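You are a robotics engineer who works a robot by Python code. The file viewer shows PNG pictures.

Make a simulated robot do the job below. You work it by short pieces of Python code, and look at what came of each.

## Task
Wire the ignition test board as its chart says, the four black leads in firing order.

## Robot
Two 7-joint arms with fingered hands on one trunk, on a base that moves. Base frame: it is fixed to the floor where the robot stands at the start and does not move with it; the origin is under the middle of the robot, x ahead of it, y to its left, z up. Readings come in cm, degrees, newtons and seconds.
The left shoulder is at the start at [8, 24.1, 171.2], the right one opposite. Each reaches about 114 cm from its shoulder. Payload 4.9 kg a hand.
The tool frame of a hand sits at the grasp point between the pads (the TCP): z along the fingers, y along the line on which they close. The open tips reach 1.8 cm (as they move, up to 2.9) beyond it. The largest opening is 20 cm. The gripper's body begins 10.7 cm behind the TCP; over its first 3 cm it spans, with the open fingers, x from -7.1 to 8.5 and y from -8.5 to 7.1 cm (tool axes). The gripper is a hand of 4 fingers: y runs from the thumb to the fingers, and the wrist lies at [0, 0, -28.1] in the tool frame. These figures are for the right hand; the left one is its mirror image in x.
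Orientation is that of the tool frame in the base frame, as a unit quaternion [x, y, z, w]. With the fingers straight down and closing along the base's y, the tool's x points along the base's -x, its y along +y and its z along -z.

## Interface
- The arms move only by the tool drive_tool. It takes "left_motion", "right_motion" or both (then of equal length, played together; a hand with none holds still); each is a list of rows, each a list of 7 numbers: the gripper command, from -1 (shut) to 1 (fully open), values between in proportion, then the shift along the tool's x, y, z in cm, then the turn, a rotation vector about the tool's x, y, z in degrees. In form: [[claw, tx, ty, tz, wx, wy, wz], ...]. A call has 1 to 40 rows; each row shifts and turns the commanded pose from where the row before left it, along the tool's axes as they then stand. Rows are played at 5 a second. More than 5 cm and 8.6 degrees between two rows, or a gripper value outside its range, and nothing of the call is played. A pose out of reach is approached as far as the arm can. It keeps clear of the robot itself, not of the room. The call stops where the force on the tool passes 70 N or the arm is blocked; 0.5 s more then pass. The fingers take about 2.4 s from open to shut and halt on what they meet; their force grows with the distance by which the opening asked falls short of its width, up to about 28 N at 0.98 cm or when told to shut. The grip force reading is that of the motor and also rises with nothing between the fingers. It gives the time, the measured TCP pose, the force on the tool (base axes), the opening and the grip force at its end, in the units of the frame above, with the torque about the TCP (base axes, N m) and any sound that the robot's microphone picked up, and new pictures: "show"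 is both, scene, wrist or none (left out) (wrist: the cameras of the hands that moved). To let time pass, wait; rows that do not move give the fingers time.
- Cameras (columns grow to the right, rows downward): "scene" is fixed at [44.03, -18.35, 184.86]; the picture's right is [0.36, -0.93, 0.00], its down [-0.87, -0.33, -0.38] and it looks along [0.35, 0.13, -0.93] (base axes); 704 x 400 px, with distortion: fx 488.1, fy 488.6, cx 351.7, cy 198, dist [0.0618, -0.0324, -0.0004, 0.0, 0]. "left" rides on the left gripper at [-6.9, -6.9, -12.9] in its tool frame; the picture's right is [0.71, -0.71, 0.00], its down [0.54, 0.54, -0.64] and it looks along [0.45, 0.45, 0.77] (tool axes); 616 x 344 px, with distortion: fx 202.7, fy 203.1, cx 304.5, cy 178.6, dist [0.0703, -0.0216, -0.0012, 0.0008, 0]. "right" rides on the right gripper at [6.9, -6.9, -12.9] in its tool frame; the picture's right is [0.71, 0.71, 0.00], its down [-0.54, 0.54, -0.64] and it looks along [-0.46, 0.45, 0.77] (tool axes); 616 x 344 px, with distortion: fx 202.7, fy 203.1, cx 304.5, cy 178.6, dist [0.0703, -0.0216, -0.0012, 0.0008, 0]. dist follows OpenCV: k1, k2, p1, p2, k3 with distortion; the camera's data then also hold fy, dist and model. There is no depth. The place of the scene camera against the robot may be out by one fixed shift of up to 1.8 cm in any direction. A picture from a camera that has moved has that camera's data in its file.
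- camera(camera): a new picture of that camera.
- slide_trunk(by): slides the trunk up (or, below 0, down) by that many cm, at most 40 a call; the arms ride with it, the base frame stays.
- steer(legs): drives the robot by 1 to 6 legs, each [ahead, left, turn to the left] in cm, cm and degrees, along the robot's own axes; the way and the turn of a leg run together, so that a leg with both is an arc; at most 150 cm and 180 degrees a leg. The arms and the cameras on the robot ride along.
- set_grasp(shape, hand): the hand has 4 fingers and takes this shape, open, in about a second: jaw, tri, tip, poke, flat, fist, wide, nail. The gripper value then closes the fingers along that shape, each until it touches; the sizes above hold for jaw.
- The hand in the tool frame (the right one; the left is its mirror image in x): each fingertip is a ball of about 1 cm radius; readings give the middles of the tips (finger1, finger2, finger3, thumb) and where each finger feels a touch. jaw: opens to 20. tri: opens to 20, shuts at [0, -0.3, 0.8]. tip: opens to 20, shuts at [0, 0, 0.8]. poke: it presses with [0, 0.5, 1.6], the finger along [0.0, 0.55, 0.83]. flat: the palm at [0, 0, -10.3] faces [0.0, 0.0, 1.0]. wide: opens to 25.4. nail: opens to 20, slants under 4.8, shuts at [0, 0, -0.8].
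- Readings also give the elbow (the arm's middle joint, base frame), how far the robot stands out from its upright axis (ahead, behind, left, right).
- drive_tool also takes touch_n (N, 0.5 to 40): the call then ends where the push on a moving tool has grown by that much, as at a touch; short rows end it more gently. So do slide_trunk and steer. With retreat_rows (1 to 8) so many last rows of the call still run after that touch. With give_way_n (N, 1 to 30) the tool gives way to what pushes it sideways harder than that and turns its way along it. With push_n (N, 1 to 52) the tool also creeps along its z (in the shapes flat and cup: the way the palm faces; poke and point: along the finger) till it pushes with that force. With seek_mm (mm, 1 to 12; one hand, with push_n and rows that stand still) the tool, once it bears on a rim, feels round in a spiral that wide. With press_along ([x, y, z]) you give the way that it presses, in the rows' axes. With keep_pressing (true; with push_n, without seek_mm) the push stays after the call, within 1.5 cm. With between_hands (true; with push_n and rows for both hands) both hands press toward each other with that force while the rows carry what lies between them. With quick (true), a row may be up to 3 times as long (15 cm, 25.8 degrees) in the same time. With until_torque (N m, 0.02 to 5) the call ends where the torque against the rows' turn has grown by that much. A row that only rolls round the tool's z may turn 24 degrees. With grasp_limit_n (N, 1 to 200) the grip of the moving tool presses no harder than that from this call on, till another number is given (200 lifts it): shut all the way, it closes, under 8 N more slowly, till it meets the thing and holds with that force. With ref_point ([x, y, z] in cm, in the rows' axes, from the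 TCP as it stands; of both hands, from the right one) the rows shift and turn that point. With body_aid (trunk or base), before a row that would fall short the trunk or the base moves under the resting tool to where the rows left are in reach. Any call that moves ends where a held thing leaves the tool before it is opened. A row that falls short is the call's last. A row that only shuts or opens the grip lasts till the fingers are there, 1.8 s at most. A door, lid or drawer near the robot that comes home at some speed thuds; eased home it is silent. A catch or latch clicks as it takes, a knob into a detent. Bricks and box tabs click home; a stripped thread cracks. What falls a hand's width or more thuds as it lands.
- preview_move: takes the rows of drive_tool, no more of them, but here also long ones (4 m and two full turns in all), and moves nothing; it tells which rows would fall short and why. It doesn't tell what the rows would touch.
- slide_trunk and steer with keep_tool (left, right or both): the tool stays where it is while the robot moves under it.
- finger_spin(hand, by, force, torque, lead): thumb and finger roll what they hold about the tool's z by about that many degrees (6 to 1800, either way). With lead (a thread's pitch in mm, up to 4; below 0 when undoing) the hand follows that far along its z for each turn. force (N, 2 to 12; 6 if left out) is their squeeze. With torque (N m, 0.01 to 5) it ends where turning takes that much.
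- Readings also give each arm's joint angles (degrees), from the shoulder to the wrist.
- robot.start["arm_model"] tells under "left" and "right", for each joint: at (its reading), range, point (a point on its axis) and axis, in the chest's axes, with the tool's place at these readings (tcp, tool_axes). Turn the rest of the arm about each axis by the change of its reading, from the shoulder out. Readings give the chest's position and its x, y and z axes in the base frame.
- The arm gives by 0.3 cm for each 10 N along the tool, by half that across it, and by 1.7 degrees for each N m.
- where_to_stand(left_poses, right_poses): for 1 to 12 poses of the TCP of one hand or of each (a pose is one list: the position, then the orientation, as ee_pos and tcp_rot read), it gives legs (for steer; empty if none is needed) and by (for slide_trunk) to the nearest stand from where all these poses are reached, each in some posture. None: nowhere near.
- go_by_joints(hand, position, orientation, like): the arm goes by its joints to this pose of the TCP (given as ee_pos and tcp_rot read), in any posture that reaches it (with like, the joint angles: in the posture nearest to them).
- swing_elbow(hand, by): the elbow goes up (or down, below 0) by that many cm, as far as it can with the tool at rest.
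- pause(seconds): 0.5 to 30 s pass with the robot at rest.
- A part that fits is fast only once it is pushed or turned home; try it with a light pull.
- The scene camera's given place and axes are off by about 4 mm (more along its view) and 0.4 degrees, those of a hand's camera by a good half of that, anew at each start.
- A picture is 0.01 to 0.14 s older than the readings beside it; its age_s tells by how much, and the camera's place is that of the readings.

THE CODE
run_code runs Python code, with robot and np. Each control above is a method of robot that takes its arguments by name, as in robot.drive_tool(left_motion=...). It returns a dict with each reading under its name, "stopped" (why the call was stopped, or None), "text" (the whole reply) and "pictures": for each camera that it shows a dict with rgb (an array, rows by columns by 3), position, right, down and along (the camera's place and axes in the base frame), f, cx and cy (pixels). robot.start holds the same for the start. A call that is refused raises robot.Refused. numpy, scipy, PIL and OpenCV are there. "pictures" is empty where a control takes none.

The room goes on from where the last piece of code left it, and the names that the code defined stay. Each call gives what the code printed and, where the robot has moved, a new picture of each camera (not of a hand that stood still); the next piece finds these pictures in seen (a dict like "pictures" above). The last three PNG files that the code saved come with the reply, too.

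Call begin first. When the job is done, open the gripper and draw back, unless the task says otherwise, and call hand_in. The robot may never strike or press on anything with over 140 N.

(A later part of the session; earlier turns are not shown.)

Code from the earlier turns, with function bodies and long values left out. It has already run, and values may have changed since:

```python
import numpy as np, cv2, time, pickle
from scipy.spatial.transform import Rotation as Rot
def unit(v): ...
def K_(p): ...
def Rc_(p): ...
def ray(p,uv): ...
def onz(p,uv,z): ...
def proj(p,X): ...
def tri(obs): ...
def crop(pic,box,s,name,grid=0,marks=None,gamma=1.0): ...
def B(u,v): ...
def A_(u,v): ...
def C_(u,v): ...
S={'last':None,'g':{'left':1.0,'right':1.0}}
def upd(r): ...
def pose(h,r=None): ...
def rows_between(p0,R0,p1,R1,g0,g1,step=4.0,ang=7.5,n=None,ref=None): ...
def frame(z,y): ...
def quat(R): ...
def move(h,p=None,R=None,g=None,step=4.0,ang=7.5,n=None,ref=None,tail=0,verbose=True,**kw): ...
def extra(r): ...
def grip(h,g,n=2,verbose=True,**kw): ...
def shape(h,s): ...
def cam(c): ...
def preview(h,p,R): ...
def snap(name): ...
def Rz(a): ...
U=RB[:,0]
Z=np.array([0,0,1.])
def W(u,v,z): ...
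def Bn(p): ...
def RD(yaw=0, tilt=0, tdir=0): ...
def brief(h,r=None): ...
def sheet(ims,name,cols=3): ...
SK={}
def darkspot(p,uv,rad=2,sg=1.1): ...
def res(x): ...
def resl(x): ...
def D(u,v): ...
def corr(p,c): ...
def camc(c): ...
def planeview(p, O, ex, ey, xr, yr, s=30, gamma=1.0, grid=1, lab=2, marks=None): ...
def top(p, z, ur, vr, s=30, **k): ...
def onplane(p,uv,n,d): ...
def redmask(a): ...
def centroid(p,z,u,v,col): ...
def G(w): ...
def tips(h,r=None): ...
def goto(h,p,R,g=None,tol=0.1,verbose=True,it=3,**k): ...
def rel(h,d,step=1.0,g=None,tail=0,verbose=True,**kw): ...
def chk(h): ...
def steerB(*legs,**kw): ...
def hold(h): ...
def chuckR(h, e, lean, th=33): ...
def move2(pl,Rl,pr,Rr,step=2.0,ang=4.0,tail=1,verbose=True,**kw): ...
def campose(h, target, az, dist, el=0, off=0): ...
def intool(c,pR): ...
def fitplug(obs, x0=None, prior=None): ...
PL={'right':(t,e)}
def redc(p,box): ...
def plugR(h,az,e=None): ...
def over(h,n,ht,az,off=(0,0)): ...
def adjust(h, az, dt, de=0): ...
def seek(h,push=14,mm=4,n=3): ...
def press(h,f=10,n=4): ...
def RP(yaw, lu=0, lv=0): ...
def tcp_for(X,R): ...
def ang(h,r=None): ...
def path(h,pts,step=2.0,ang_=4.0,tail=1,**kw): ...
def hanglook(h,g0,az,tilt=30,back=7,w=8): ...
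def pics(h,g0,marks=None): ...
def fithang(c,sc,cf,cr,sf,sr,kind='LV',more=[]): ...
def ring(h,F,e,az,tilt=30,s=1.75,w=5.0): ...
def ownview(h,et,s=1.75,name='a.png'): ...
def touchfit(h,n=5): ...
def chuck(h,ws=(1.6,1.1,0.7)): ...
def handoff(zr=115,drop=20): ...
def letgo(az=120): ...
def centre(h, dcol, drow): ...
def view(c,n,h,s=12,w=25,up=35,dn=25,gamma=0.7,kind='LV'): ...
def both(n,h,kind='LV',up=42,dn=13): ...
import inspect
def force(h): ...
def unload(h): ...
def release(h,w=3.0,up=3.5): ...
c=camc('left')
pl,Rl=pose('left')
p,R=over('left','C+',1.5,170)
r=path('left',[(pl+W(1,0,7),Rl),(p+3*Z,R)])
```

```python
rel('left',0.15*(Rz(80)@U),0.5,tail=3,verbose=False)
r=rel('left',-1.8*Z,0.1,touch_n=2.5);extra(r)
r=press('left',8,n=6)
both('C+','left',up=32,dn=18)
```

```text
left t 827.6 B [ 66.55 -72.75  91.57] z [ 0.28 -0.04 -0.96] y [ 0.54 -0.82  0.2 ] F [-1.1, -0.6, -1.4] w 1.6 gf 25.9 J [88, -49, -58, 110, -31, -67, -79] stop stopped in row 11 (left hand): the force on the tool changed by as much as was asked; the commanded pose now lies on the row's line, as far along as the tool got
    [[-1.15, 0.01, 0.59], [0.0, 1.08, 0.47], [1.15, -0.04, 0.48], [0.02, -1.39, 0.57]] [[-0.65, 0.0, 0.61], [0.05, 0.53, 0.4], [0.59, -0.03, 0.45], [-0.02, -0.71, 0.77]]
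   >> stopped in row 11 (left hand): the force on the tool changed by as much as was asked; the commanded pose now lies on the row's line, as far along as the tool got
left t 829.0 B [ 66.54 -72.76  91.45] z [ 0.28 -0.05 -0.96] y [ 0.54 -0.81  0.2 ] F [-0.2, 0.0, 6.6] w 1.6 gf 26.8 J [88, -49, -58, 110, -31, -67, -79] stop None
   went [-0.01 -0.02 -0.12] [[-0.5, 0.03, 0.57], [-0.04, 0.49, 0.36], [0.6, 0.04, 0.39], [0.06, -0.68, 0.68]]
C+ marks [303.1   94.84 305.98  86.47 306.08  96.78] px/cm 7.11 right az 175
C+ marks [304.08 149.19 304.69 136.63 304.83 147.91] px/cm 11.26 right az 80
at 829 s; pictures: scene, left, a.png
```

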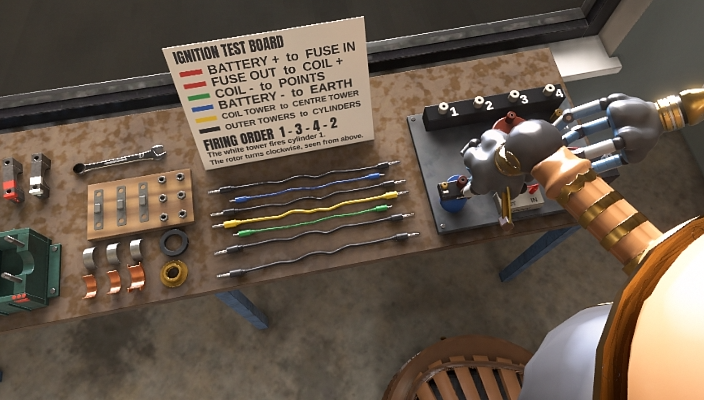

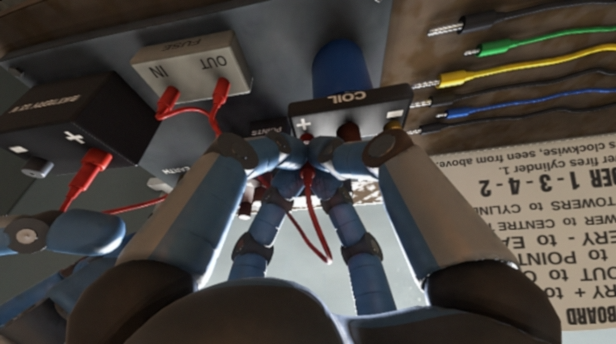

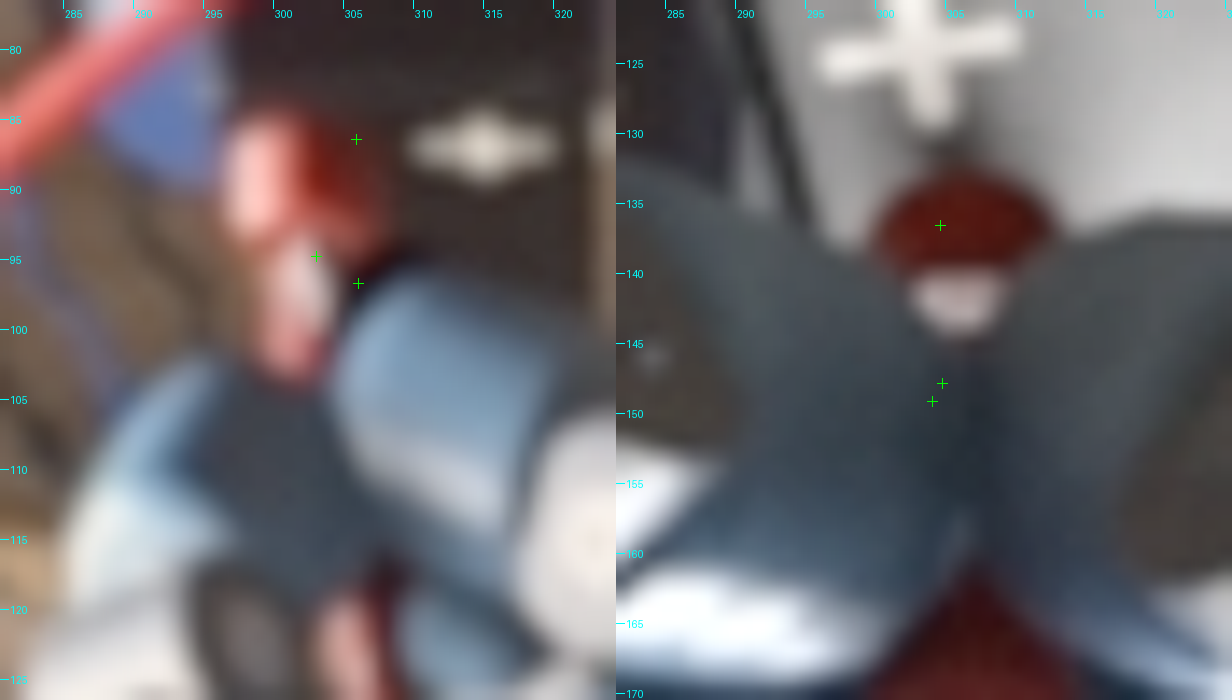

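```python
r=press('left',18,n=10)
both('C+','left',up=32,dn=18)
```

```text
left t 831.2 B [ 66.53 -72.66  91.02] z [ 0.28 -0.04 -0.96] y [ 0.55 -0.81  0.2 ] F [-1.3, 0.3, 19.3] w 1.6 gf 26.5 J [88, -48, -58, 109, -31, -67, -79] stop None
   went [-0.01  0.1  -0.43] [[-0.63, -0.02, 0.64], [0.02, 0.49, 0.48], [0.67, 0.04, 0.37], [0.06, -0.62, 0.64]]
C+ marks [302.83  94.61 305.85  83.24 305.93  93.55] px/cm 7.12 right az 175
C+ marks [304.5  151.89 306.25 135.4  306.45 146.66] px/cm 11.38 right az 80
at 831 s; pictures: scene, left, a.png
```

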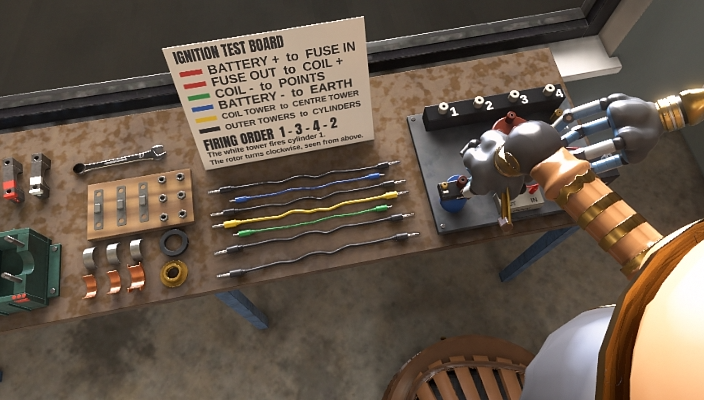

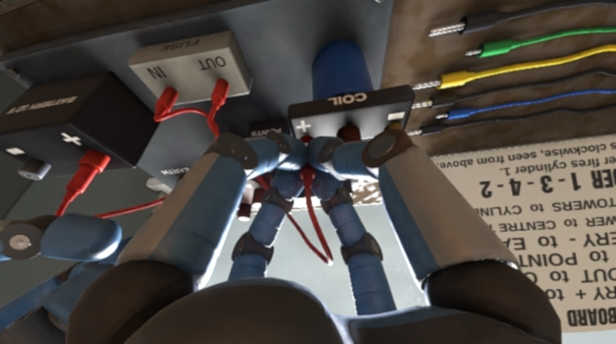

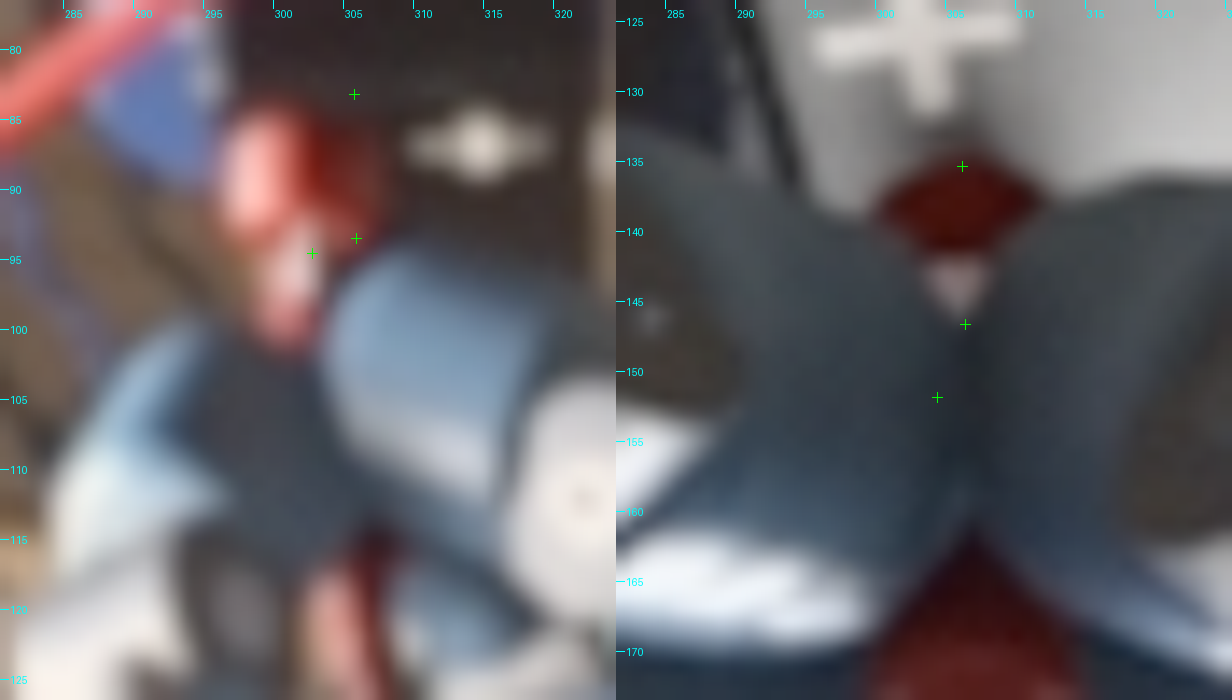

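```python
r=press('left',25,n=10)
both('C+','left',up=32,dn=18)
```

```text
left t 833.5 B [ 66.6  -72.67  91.02] z [ 0.28 -0.04 -0.96] y [ 0.55 -0.81  0.2 ] F [-2.0, 0.0, 25.6] w 1.64 gf 26.7 J [88, -48, -58, 109, -31, -67, -79] stop None
   went [ 0.07 -0.01  0.  ] [[-0.65, -0.01, 0.54], [0.1, 0.55, 0.39], [0.56, -0.01, 0.42], [0.0, -0.69, 0.58]]
C+ marks [301.96  95.47 304.5   84.09 304.59  94.4 ] px/cm 7.13 right az 175
C+ marks [303.84 152.39 305.66 136.37 305.85 147.67] px/cm 11.43 right az 80
at 833 s; pictures: scene, a.png
```

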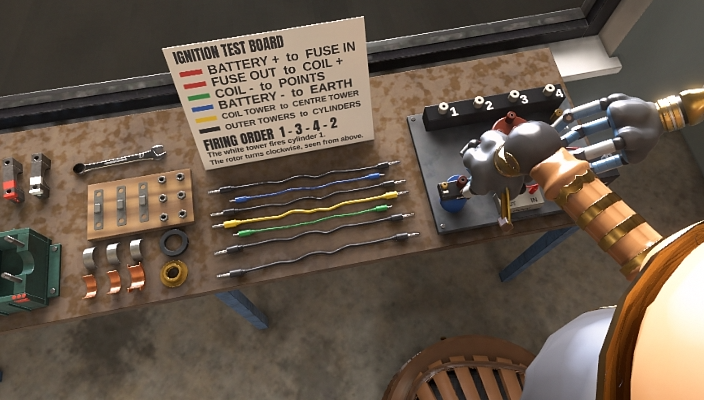

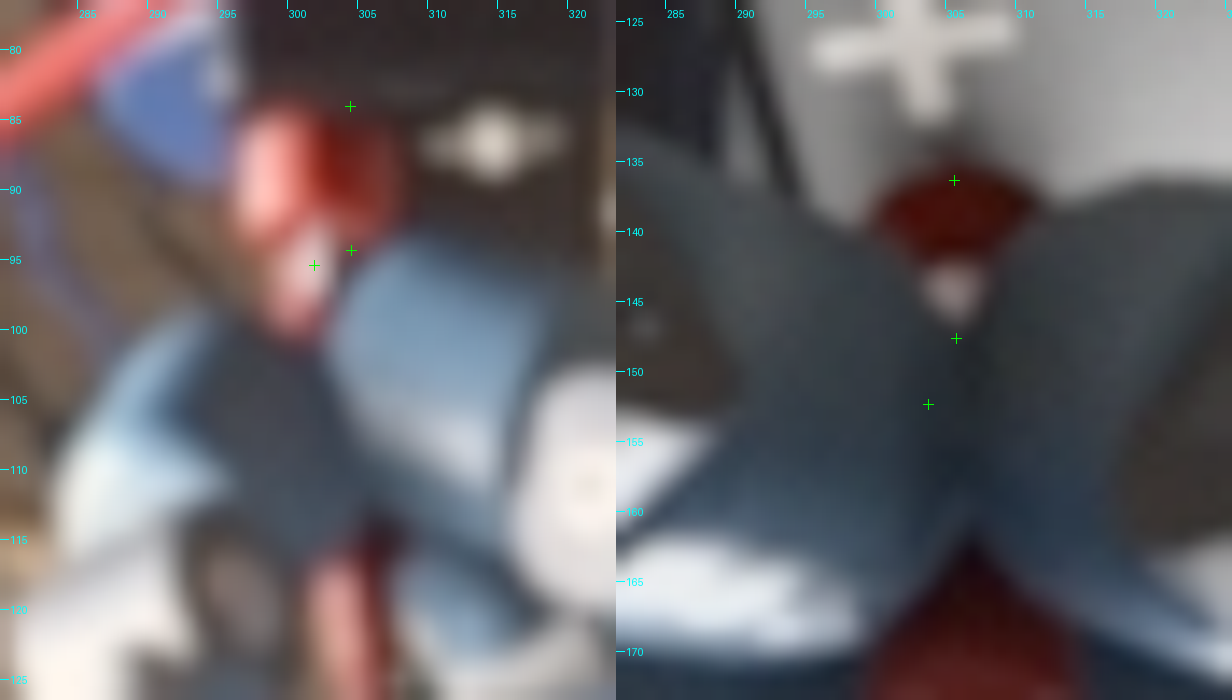

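```python
unload('left')
c=camc('right');sheet([crop(c,(270,70,335,160),10,None,grid=5,gamma=0.8),crop(camc('left'),(270,100,370,200),9,None,grid=10,gamma=0.6)],'a.png',2)
p,R=pose('left');print(Bn(p));print([Bn(p+R@np.array(t)) for t in S['last'].get('left_fingertips')])
touchfit('left');print(PL['left'])
```

```text
force [2.1 0.9 1. ]
[ 66.63 -72.75  91.01]
[array([ 65.94, -73.59,  90.31]), array([ 67.45, -73.77,  90.69]), array([ 67.88, -72.02,  90.85]), array([ 66.14, -71.69,  90.15])]
left touching [ True  True  True  True] gf 26.7 tips [-1.17  0.17  0.51 -0.01  1.21  0.58  1.38  0.06  0.47  0.05 -1.3   0.64] 
   centre [-0.02 -0.09  0.46] e [ 0.19  0.08 -0.98] tilt 11.6
(array([-0.68, -0.7 ,  3.63]), array([ 0.21,  0.19, -0.96]))
at 840 s; pictures: scene, a.png
```

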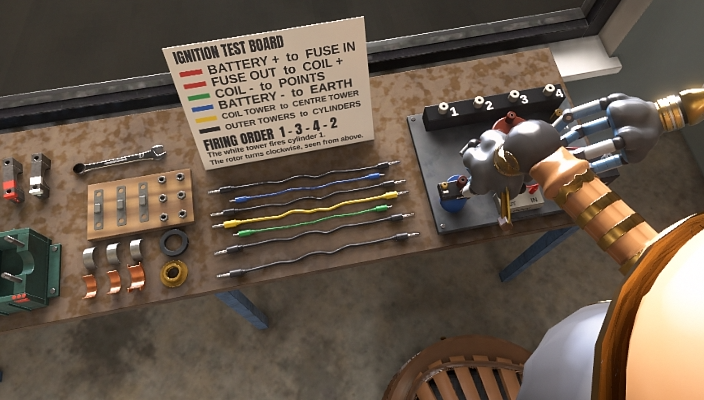

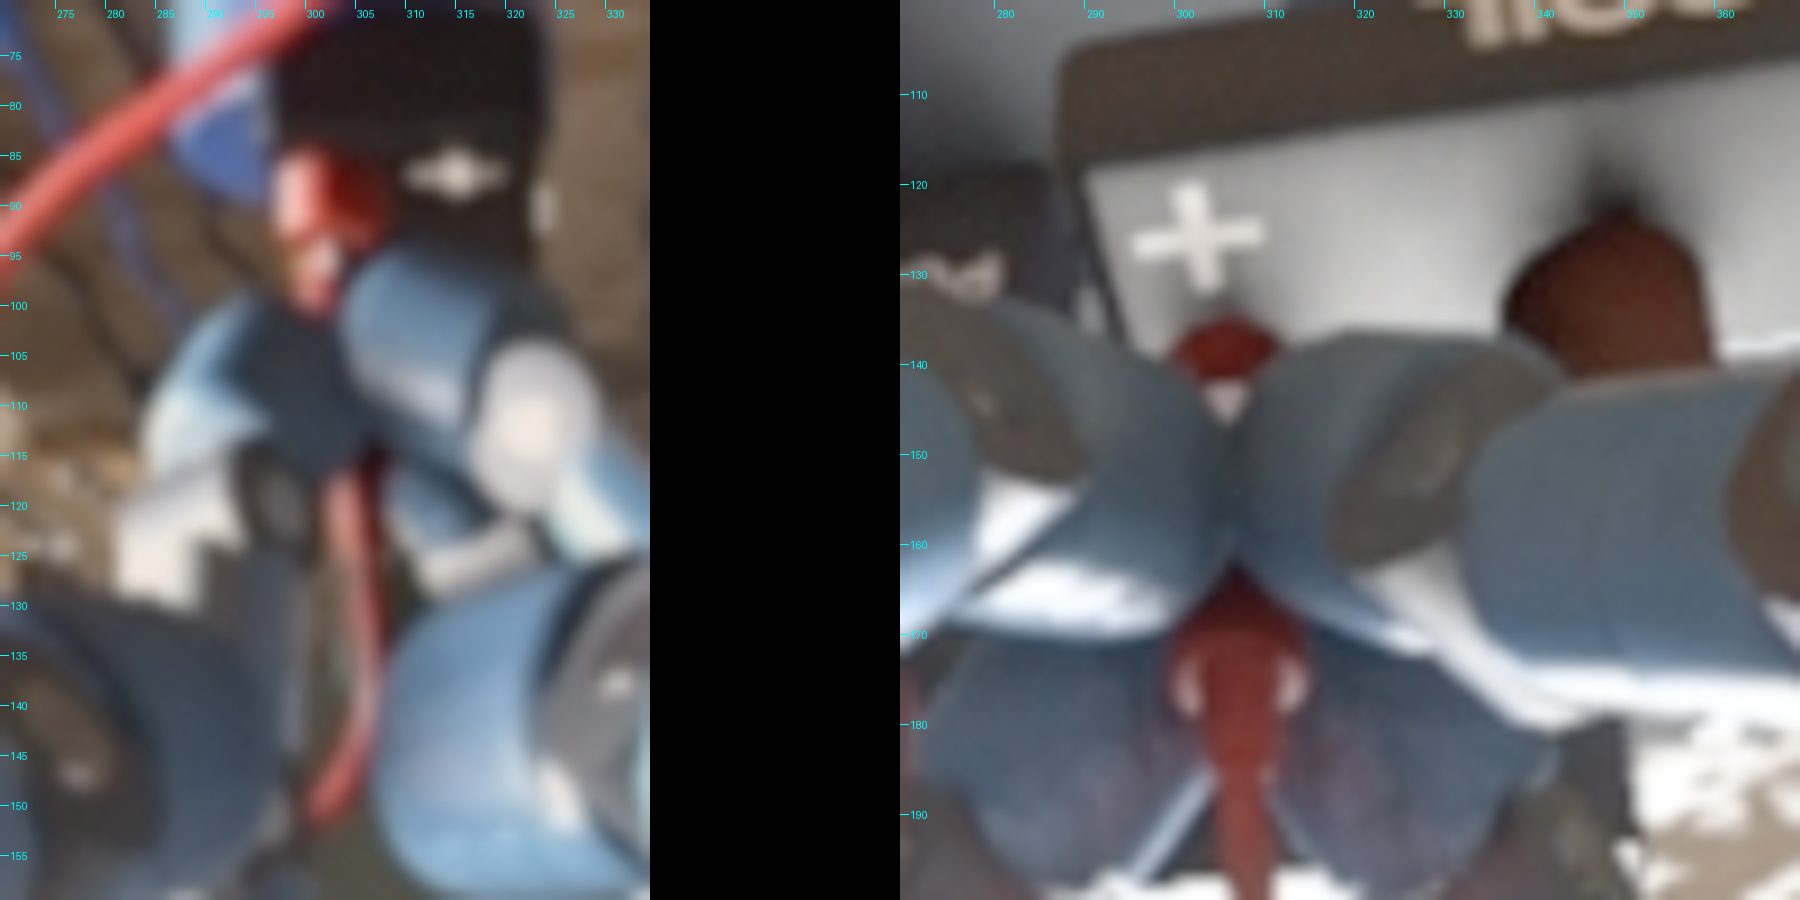

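```python
def lean(h,az,deg,below=2.6,n=4):
    # turn the hand about the point 'below' cm under the TCP so that its top goes toward bench azimuth az
    p,R=pose(h);d=Rz(az)@U;ax=np.cross(Z,d);g=S['g'][h]
    rv=R.T@ax*deg/n;ref=R.T@(-below*Z)+np.array([0,0,0.8])-(R.T@Z)*((R[:,2]@Z)*0.8)
    r=upd(robot.drive_tool(**{h+'_motion':[[g,0,0,0,*rv.tolist()]]*n+[[g,0,0,0,0,0,0]]*2},ref_point=ref.tolist()));brief(h);extra(r);return r
lean('left',-5,6.5)
r=press('left',20,n=10)
c=camc('right');sheet([crop(c,(270,70,335,160),10,None,grid=5,gamma=0.8),crop(camc('left'),(270,100,370,200),9,None,grid=10,gamma=0.6)],'a.png',2)
```

```text
left t 841.7 B [ 66.9  -72.75  91.12] z [ 0.17 -0.03 -0.99] y [ 0.57 -0.82  0.12] F [0.1, 2.5, 1.4] w 1.63 gf 25.8 J [92, -45, -64, 106, -35, -76, -75] stop None
left t 843.9 B [ 66.87 -72.67  90.24] z [ 0.17 -0.03 -0.98] y [ 0.56 -0.82  0.12] F [-0.4, 0.2, 20.0] w 1.71 gf 28.5 J [92, -45, -64, 105, -34, -75, -74] stop None
   >> heard: snap
   went [-0.03  0.08 -0.88] [[-0.6, 0.03, 0.6], [-0.02, 0.48, 0.38], [0.57, 0.0, 0.39], [-0.08, -0.77, 0.57]]
at 844 s; pictures: scene, left, a.png
```

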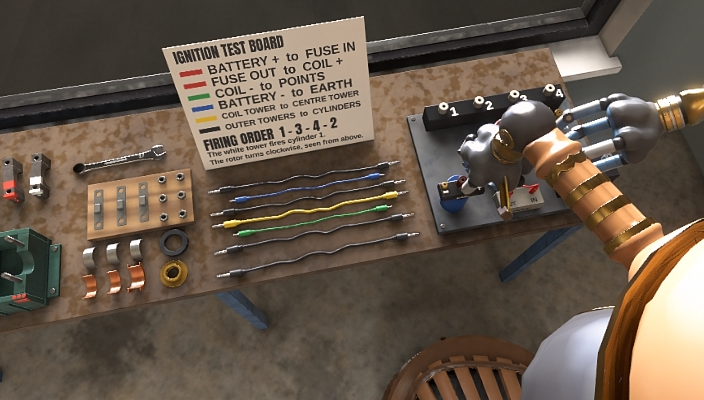

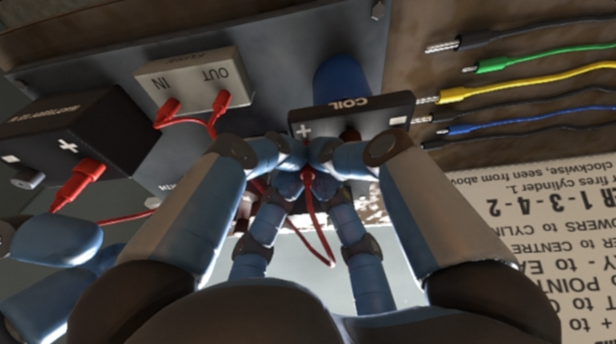

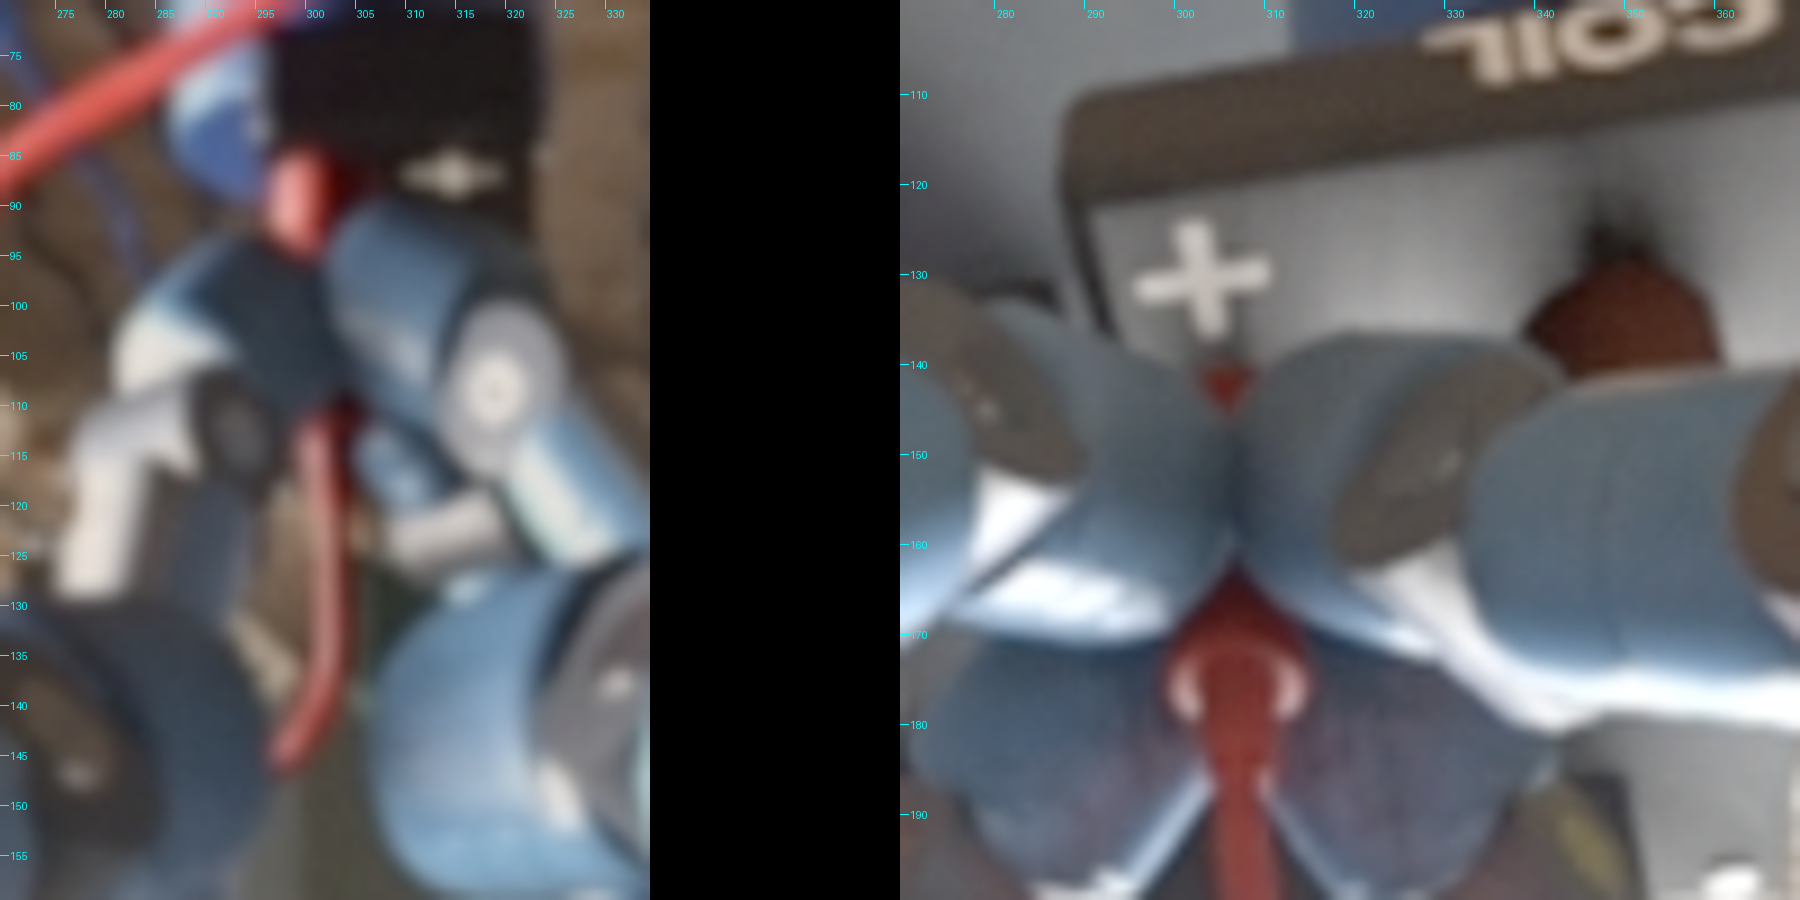

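```python
release('left',w=2.4,up=3.5)
grip('left',G(6),n=2,verbose=False)
r=rel('left',W(-3,2,12),1.5,tail=1);extra(r)
r=rel('right',W(-3,-6,12),2,tail=1);extra(r)
r=rel('left',W(3,22,3),2.5,tail=1);extra(r)
sc=camc('scene');crop(sc,(400,70,630,250),6,'a.png')
```

```text
force [2.4 1.  1. ]
left t 850.0 B [ 66.77 -72.75  93.98] z [ 0.17 -0.04 -0.99] y [ 0.56 -0.82  0.13] F [0.3, 0.1, -0.7] w 2.47 gf 0.0 J [91, -46, -66, 110, -36, -79, -75] stop None
    [[-2.14, -0.02, 0.77], [0.02, 2.13, 0.9], [2.06, 0.0, 0.8], [-0.02, -2.14, 0.82]] None
left t 853.7 B [ 63.93 -70.76 105.99] z [ 0.17 -0.03 -0.99] y [ 0.56 -0.82  0.13] F [-0.3, 0.5, 0.9] w 5.91 gf 0.0 J [90, -50, -71, 126, -42, -92, -81] stop None
    [[-4.09, -0.04, 0.73], [-0.02, 3.9, 0.94], [3.89, -0.06, 0.8], [0.0, -3.94, 0.8]] None
right t 856.0 B [ 62.71 -91.33 110.28] z [ 0.07  0.82 -0.57] y [-0.67  0.46  0.58] F [-0.7, -0.7, 0.2] w 1.96 gf 0.1 J [51, 10, -51, 105, 66, -106, -118] stop None
    [[1.97, 0.04, 0.79], [-0.05, 1.86, 0.78], [-2.0, 0.04, 0.82], [-0.01, -2.06, 0.72]] None
left t 858.2 B [ 66.65 -51.3  108.45] z [ 0.17 -0.03 -0.98] y [ 0.57 -0.81  0.12] F [0.4, -0.8, -1.3] w 5.94 gf 0.0 J [106, -23, -78, 131, -20, -115, -83] stop None
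    [[-4.09, -0.04, 0.73], [-0.02, 3.9, 0.94], [3.89, -0.06, 0.8], [0.0, -3.94, 0.8]] None
   >> left hand out of reach, approached as far as the arm can: row 9 (row 9: joint 1, 6 at its end (1 is at the shoulder); short by 2.6 cm and 0.0 degrees)
at 858 s; pictures: scene, right, left, a.png
```

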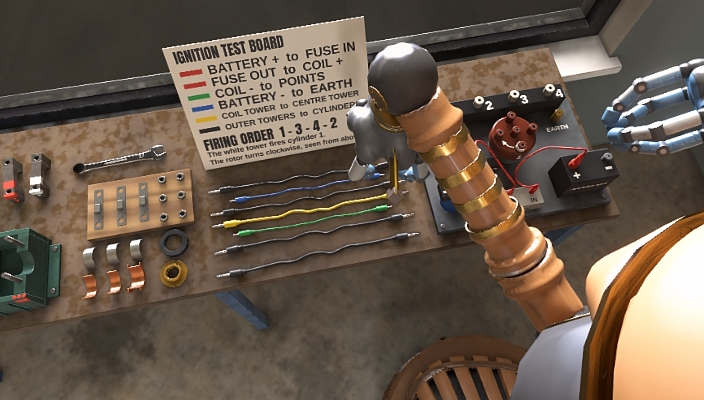

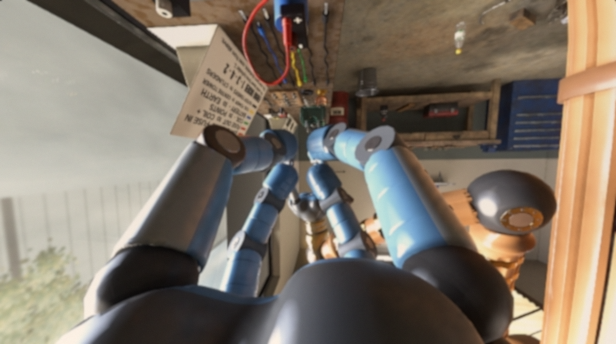

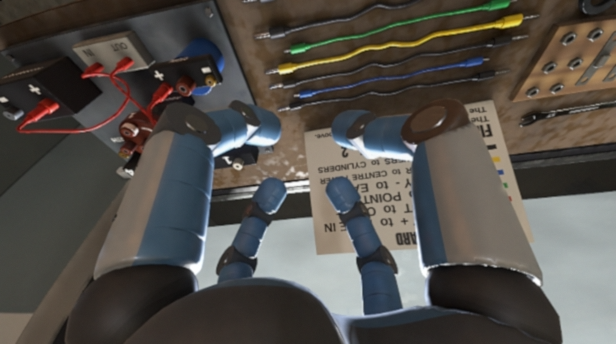

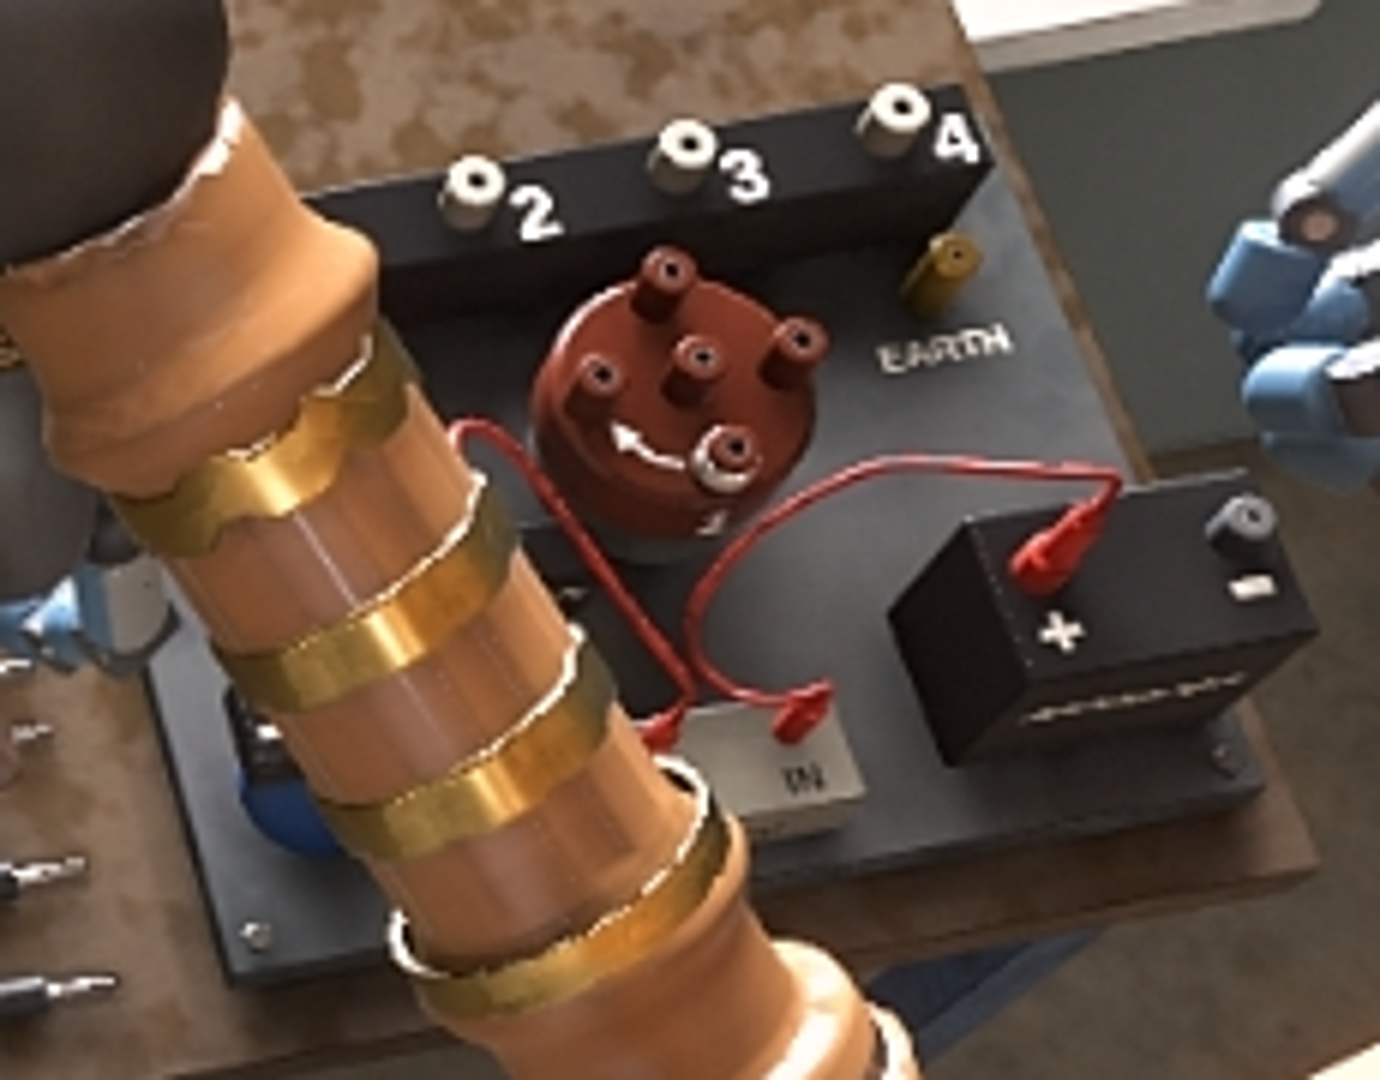

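```python
am=robot.start['arm_model']
print(am['left'] if not isinstance(am['left'],dict) else {k:v for k,v in am['left'].items()})
print({k:v for k,v in S['last'].items() if k not in('text','pictures')})
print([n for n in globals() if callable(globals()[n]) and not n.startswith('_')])
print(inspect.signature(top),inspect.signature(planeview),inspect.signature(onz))
```

```text
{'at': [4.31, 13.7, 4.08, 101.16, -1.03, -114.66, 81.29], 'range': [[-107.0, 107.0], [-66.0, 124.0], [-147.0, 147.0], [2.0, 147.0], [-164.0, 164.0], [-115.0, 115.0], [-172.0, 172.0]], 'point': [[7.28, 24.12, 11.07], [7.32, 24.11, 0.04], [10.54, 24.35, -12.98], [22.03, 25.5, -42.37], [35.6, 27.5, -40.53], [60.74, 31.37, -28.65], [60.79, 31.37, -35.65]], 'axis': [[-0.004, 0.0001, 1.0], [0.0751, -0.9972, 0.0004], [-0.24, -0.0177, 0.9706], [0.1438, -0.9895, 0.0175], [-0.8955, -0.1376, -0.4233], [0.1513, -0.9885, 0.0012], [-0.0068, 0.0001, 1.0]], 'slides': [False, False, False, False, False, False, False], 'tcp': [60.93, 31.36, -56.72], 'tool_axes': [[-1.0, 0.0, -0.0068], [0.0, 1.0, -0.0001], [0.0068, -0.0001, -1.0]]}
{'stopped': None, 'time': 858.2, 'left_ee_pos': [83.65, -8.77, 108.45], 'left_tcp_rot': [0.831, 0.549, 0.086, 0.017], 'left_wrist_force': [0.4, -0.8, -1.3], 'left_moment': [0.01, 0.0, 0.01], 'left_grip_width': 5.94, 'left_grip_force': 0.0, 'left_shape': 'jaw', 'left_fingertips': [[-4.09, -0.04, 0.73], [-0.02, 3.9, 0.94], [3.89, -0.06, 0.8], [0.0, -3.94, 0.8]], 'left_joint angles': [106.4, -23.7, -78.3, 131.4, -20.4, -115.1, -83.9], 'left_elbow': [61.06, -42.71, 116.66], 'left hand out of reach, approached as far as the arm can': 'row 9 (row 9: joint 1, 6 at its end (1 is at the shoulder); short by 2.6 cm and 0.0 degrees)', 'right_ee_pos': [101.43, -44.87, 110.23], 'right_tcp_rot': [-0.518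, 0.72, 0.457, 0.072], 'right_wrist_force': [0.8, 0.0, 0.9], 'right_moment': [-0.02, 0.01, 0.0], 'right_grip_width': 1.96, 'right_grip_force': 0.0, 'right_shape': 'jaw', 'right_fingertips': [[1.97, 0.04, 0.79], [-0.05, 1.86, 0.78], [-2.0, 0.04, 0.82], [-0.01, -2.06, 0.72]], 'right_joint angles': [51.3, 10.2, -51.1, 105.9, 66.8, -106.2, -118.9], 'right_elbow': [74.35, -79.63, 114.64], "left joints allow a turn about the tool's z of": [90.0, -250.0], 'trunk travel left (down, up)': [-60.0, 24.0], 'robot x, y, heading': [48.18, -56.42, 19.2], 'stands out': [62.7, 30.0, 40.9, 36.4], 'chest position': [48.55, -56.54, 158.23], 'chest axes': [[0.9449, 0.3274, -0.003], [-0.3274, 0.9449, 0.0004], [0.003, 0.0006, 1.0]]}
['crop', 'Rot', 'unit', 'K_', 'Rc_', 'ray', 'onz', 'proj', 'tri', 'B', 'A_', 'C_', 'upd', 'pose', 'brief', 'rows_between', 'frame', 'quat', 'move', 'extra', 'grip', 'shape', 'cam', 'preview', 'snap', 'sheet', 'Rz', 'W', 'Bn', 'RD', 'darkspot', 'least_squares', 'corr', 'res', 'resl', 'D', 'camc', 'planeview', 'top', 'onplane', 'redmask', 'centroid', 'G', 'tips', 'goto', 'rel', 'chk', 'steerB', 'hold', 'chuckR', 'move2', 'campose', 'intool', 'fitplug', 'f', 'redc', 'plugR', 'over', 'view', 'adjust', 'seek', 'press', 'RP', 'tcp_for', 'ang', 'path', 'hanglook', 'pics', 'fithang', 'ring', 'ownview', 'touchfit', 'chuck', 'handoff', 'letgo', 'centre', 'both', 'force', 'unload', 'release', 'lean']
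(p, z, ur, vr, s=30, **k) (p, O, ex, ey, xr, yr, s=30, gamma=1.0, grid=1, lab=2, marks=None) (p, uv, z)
at 858 s; pictures: none, as the robot has not moved
```

```python
def byj(h,p,R,like):
    r=upd(robot.go_by_joints(hand=h,position=np.array(p).tolist(),orientation=Rot.from_matrix(R).as_quat().tolist(),like=like));brief(h);extra(r);return r
byj('left',W(64,-40,108),RP(-90,-12,5),[0,20,25,100,-10,-100,10])
print(Bn(S['last']['left_elbow']))
```

```text
left t 869.2 B [ 64.04 -39.89 108.03] z [ 0.21 -0.09 -0.97] y [0.98 0.01 0.21] F [0.2, -0.3, 0.1] w 5.94 gf 0.1 J [-63, -43, 72, 131, 42, -96, 26] stop None
[ 21.03 -22.1  124.36]
at 869 s; pictures: scene, left
```

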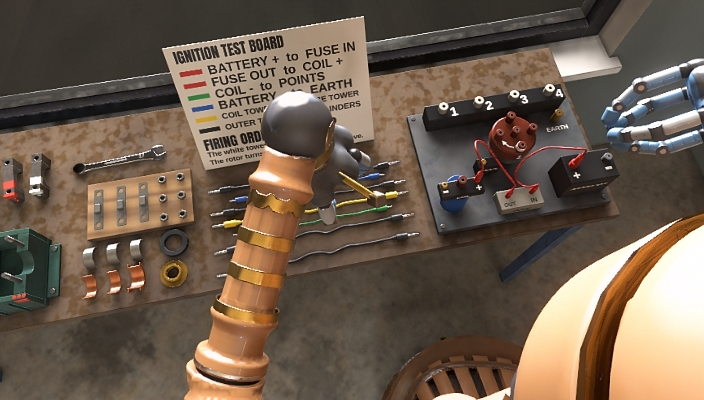

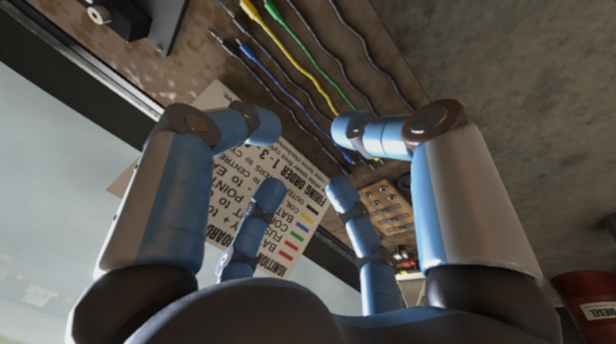

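```python
move('left',W(68,-47,98),RP(-90,0,2),g=G(3),step=2.5,verbose=False)
shape('left','tip');grip('left',G(1.7),verbose=False)
brief('left')
sc=camc('scene');c=camc('left')
a=top(sc,76.6,(57,86),(-66,-44),s=28);b=top(c,76.6,(57,86),(-66,-44),s=28)
sheet([a,b],'a.png',2)
```

```text
left t 875.6 B [ 67.91 -47.13  98.05] z [-0.   -0.04 -1.  ] y [ 1.  0. -0.] F [0.8, -0.2, 0.5] w 1.84 gf 0.0 J [-84, -35, 76, 113, 37, -100, 31] stop None
at 876 s; pictures: scene, left, a.png
```

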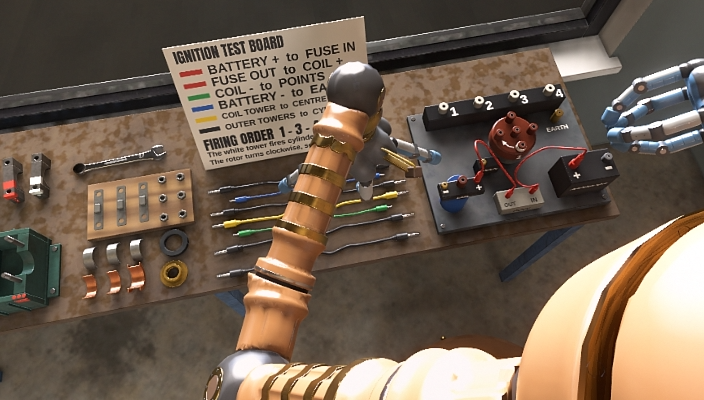

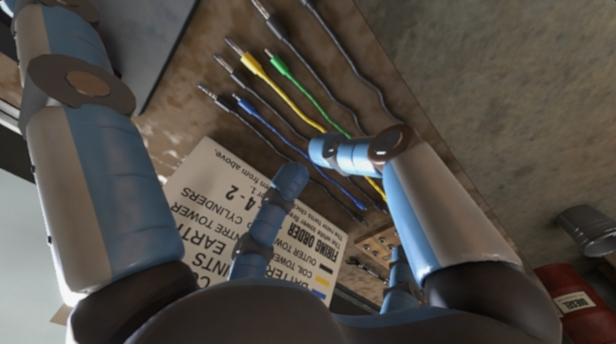

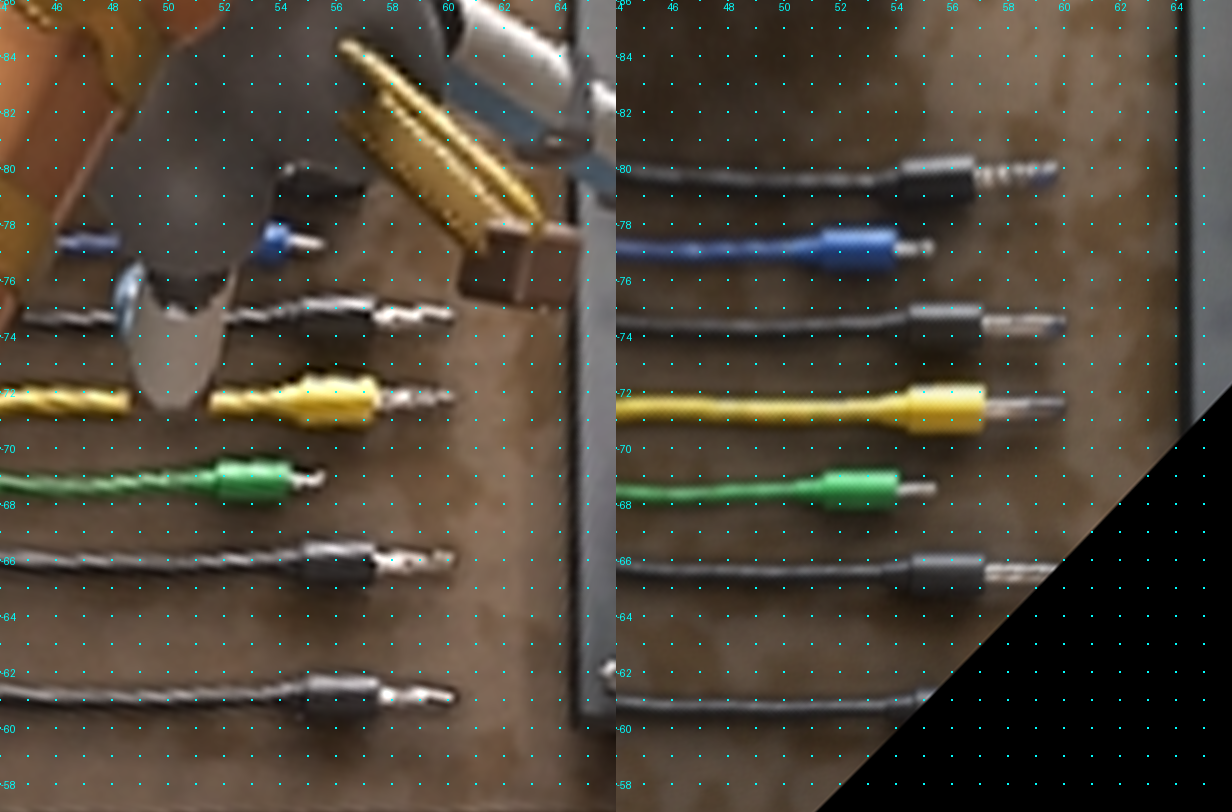

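```python
R=RP(-77,0.5,2)
goto('left',tcp_for(W(68.55,-52.6,84),R),R,step=2,it=1)
goto('left',tcp_for(W(68.55,-52.6,79.3),R),R,step=1,it=2,touch_n=3)
print(S['last']['left_fingertips'],[Bn(t) for t in tips('left')] if True else '')
sc=camc('scene');c=camc('left')
T=np.array(tips('left'))
a=crop(sc,(330,150,480,250),6,None);b=top(c,76.6,(62,76),(-60,-46),s=42,marks=[np.array([t[0],t[1],76.6]) for t in T[[1,3]]])
sheet([a,b],'a.png',2)
```

```text
left t 877.7 B [ 68.58 -52.56  84.71] z [-0.01 -0.03 -1.  ] y [ 0.98  0.22 -0.02] F [-0.1, -0.2, 0.0] w 1.82 gf 0.2 J [-86, -26, 72, 97, 26, -88, 40] stop None
left t 880.1 B [ 68.57 -52.52  80.14] z [-0.01 -0.03 -1.  ] y [ 0.97  0.23 -0.01] F [0.0, 0.0, 0.3] w 1.82 gf 0.1 J [-88, -25, 72, 90, 25, -82, 39] stop None
[[-14.43, 0.01, -1.06], [0.07, 1.78, 0.76], [14.6, -0.01, -1.31], [-0.03, -1.95, 0.79]] [array([ 71.89, -66.52,  81.65]), array([ 70.28, -52.07,  79.36]), array([ 65.23, -38.27,  80.99]), array([ 66.67, -53.02,  79.38])]
at 880 s; pictures: scene, left, a.png
```

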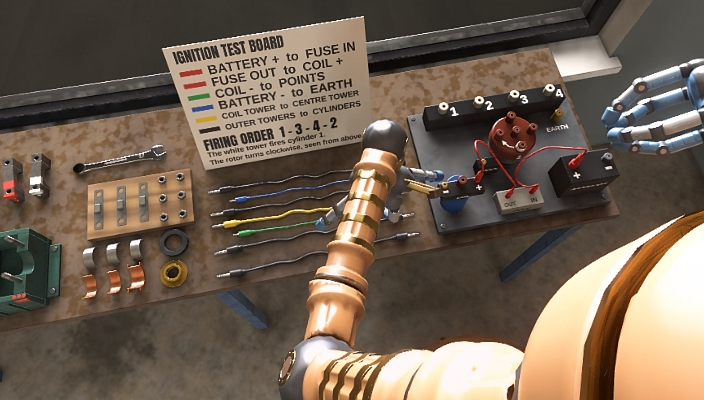

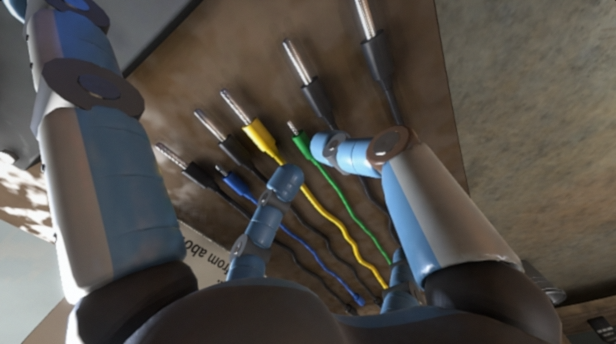

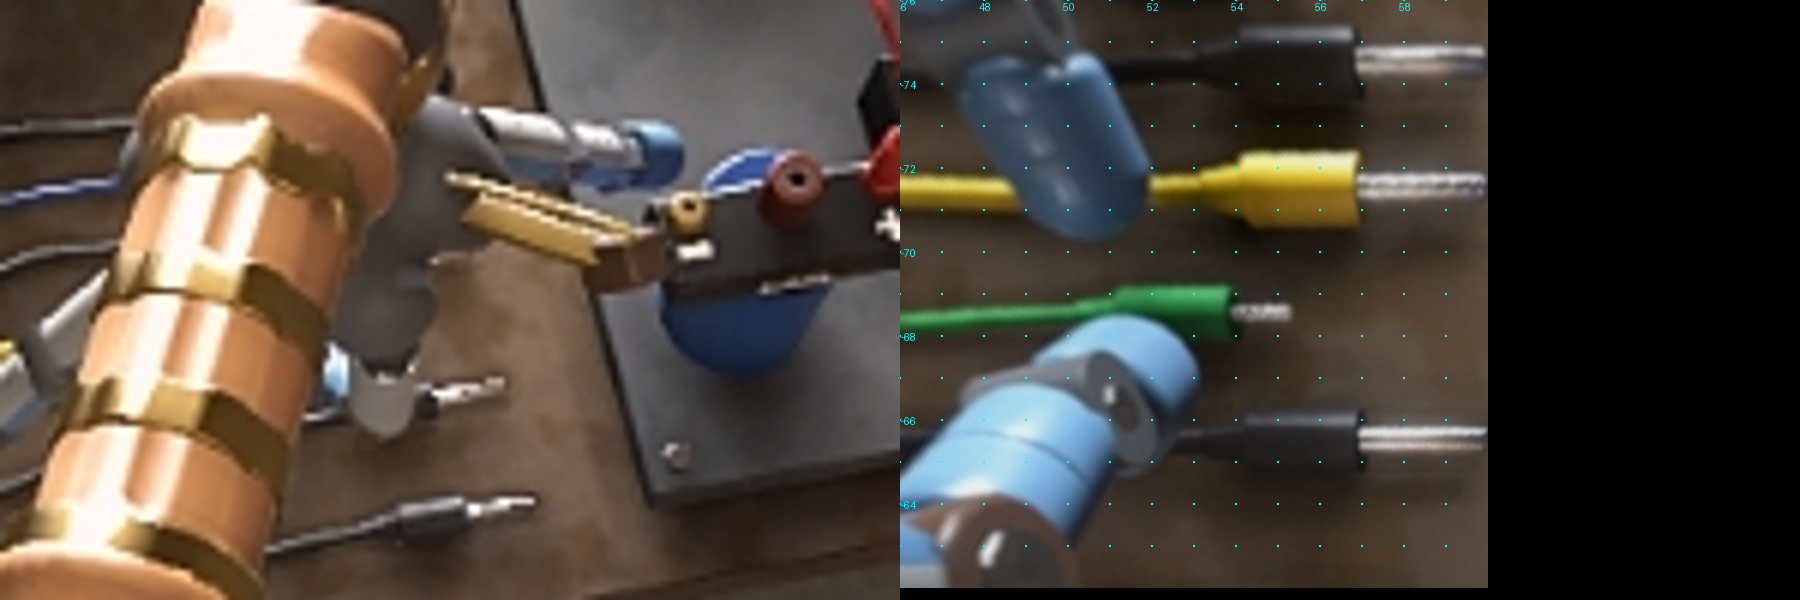

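```python
rel('left',W(0.08,0,0),1,tail=2,verbose=False)
r=rel('left',-2.6*Z,0.2,touch_n=2.5);extra(r)
r=grip('left',-1,n=4,grasp_limit_n=6);print(r['left_fingertips'],r.get('left_touch'));ang('left')
c=camc('left');crop(c,(230,90,380,210),7,'a.png',gamma=0.8)
```

```text
left t 884.0 B [ 68.66 -52.4   78.  ] z [-0.01 -0.03 -1.  ] y [ 0.97  0.23 -0.01] F [-0.7, 0.5, 1.2] w 1.75 gf 0.1 J [-89, -24, 73, 86, 25, -79, 38] stop stopped in row 13 (left hand): the force on the tool changed by as much as was asked; the commanded pose now lies on the row's line, as far along as the tool got
    [[-14.43, 0.01, -1.06], [0.04, 1.72, 0.83], [14.6, -0.01, -1.31], [-0.03, -1.95, 0.79]] None
   >> stopped in row 13 (left hand): the force on the tool changed by as much as was asked; the commanded pose now lies on the row's line, as far along as the tool got
left w 0.42 gf 4.6 [[-13.33, 0.0, -0.16], [0.03, 1.2, 0.8], [12.73, -0.01, 0.01], [-0.02, -1.35, 0.79]] [('left_touch', [[-13.22, 0.05, 0.59], [0.25, 0.56, 1.17], None, [-0.04, -0.6, 1.25]])] [-0.1, -0.2, 2.7] None
[[-13.33, 0.0, -0.16], [0.03, 1.2, 0.8], [12.73, -0.01, 0.01], [-0.02, -1.35, 0.79]] [[-13.22, 0.05, 0.59], [0.25, 0.56, 1.17], None, [-0.04, -0.6, 1.25]]
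   t 885.6 w 0.42 gf 4.6 tips [ 0.03  1.2   0.8  -0.02 -1.35  0.79] contact [ 0.25  0.56  1.17 -0.04 -0.6   1.25] angle 30.8 None
at 886 s; pictures: scene, left, a.png
```

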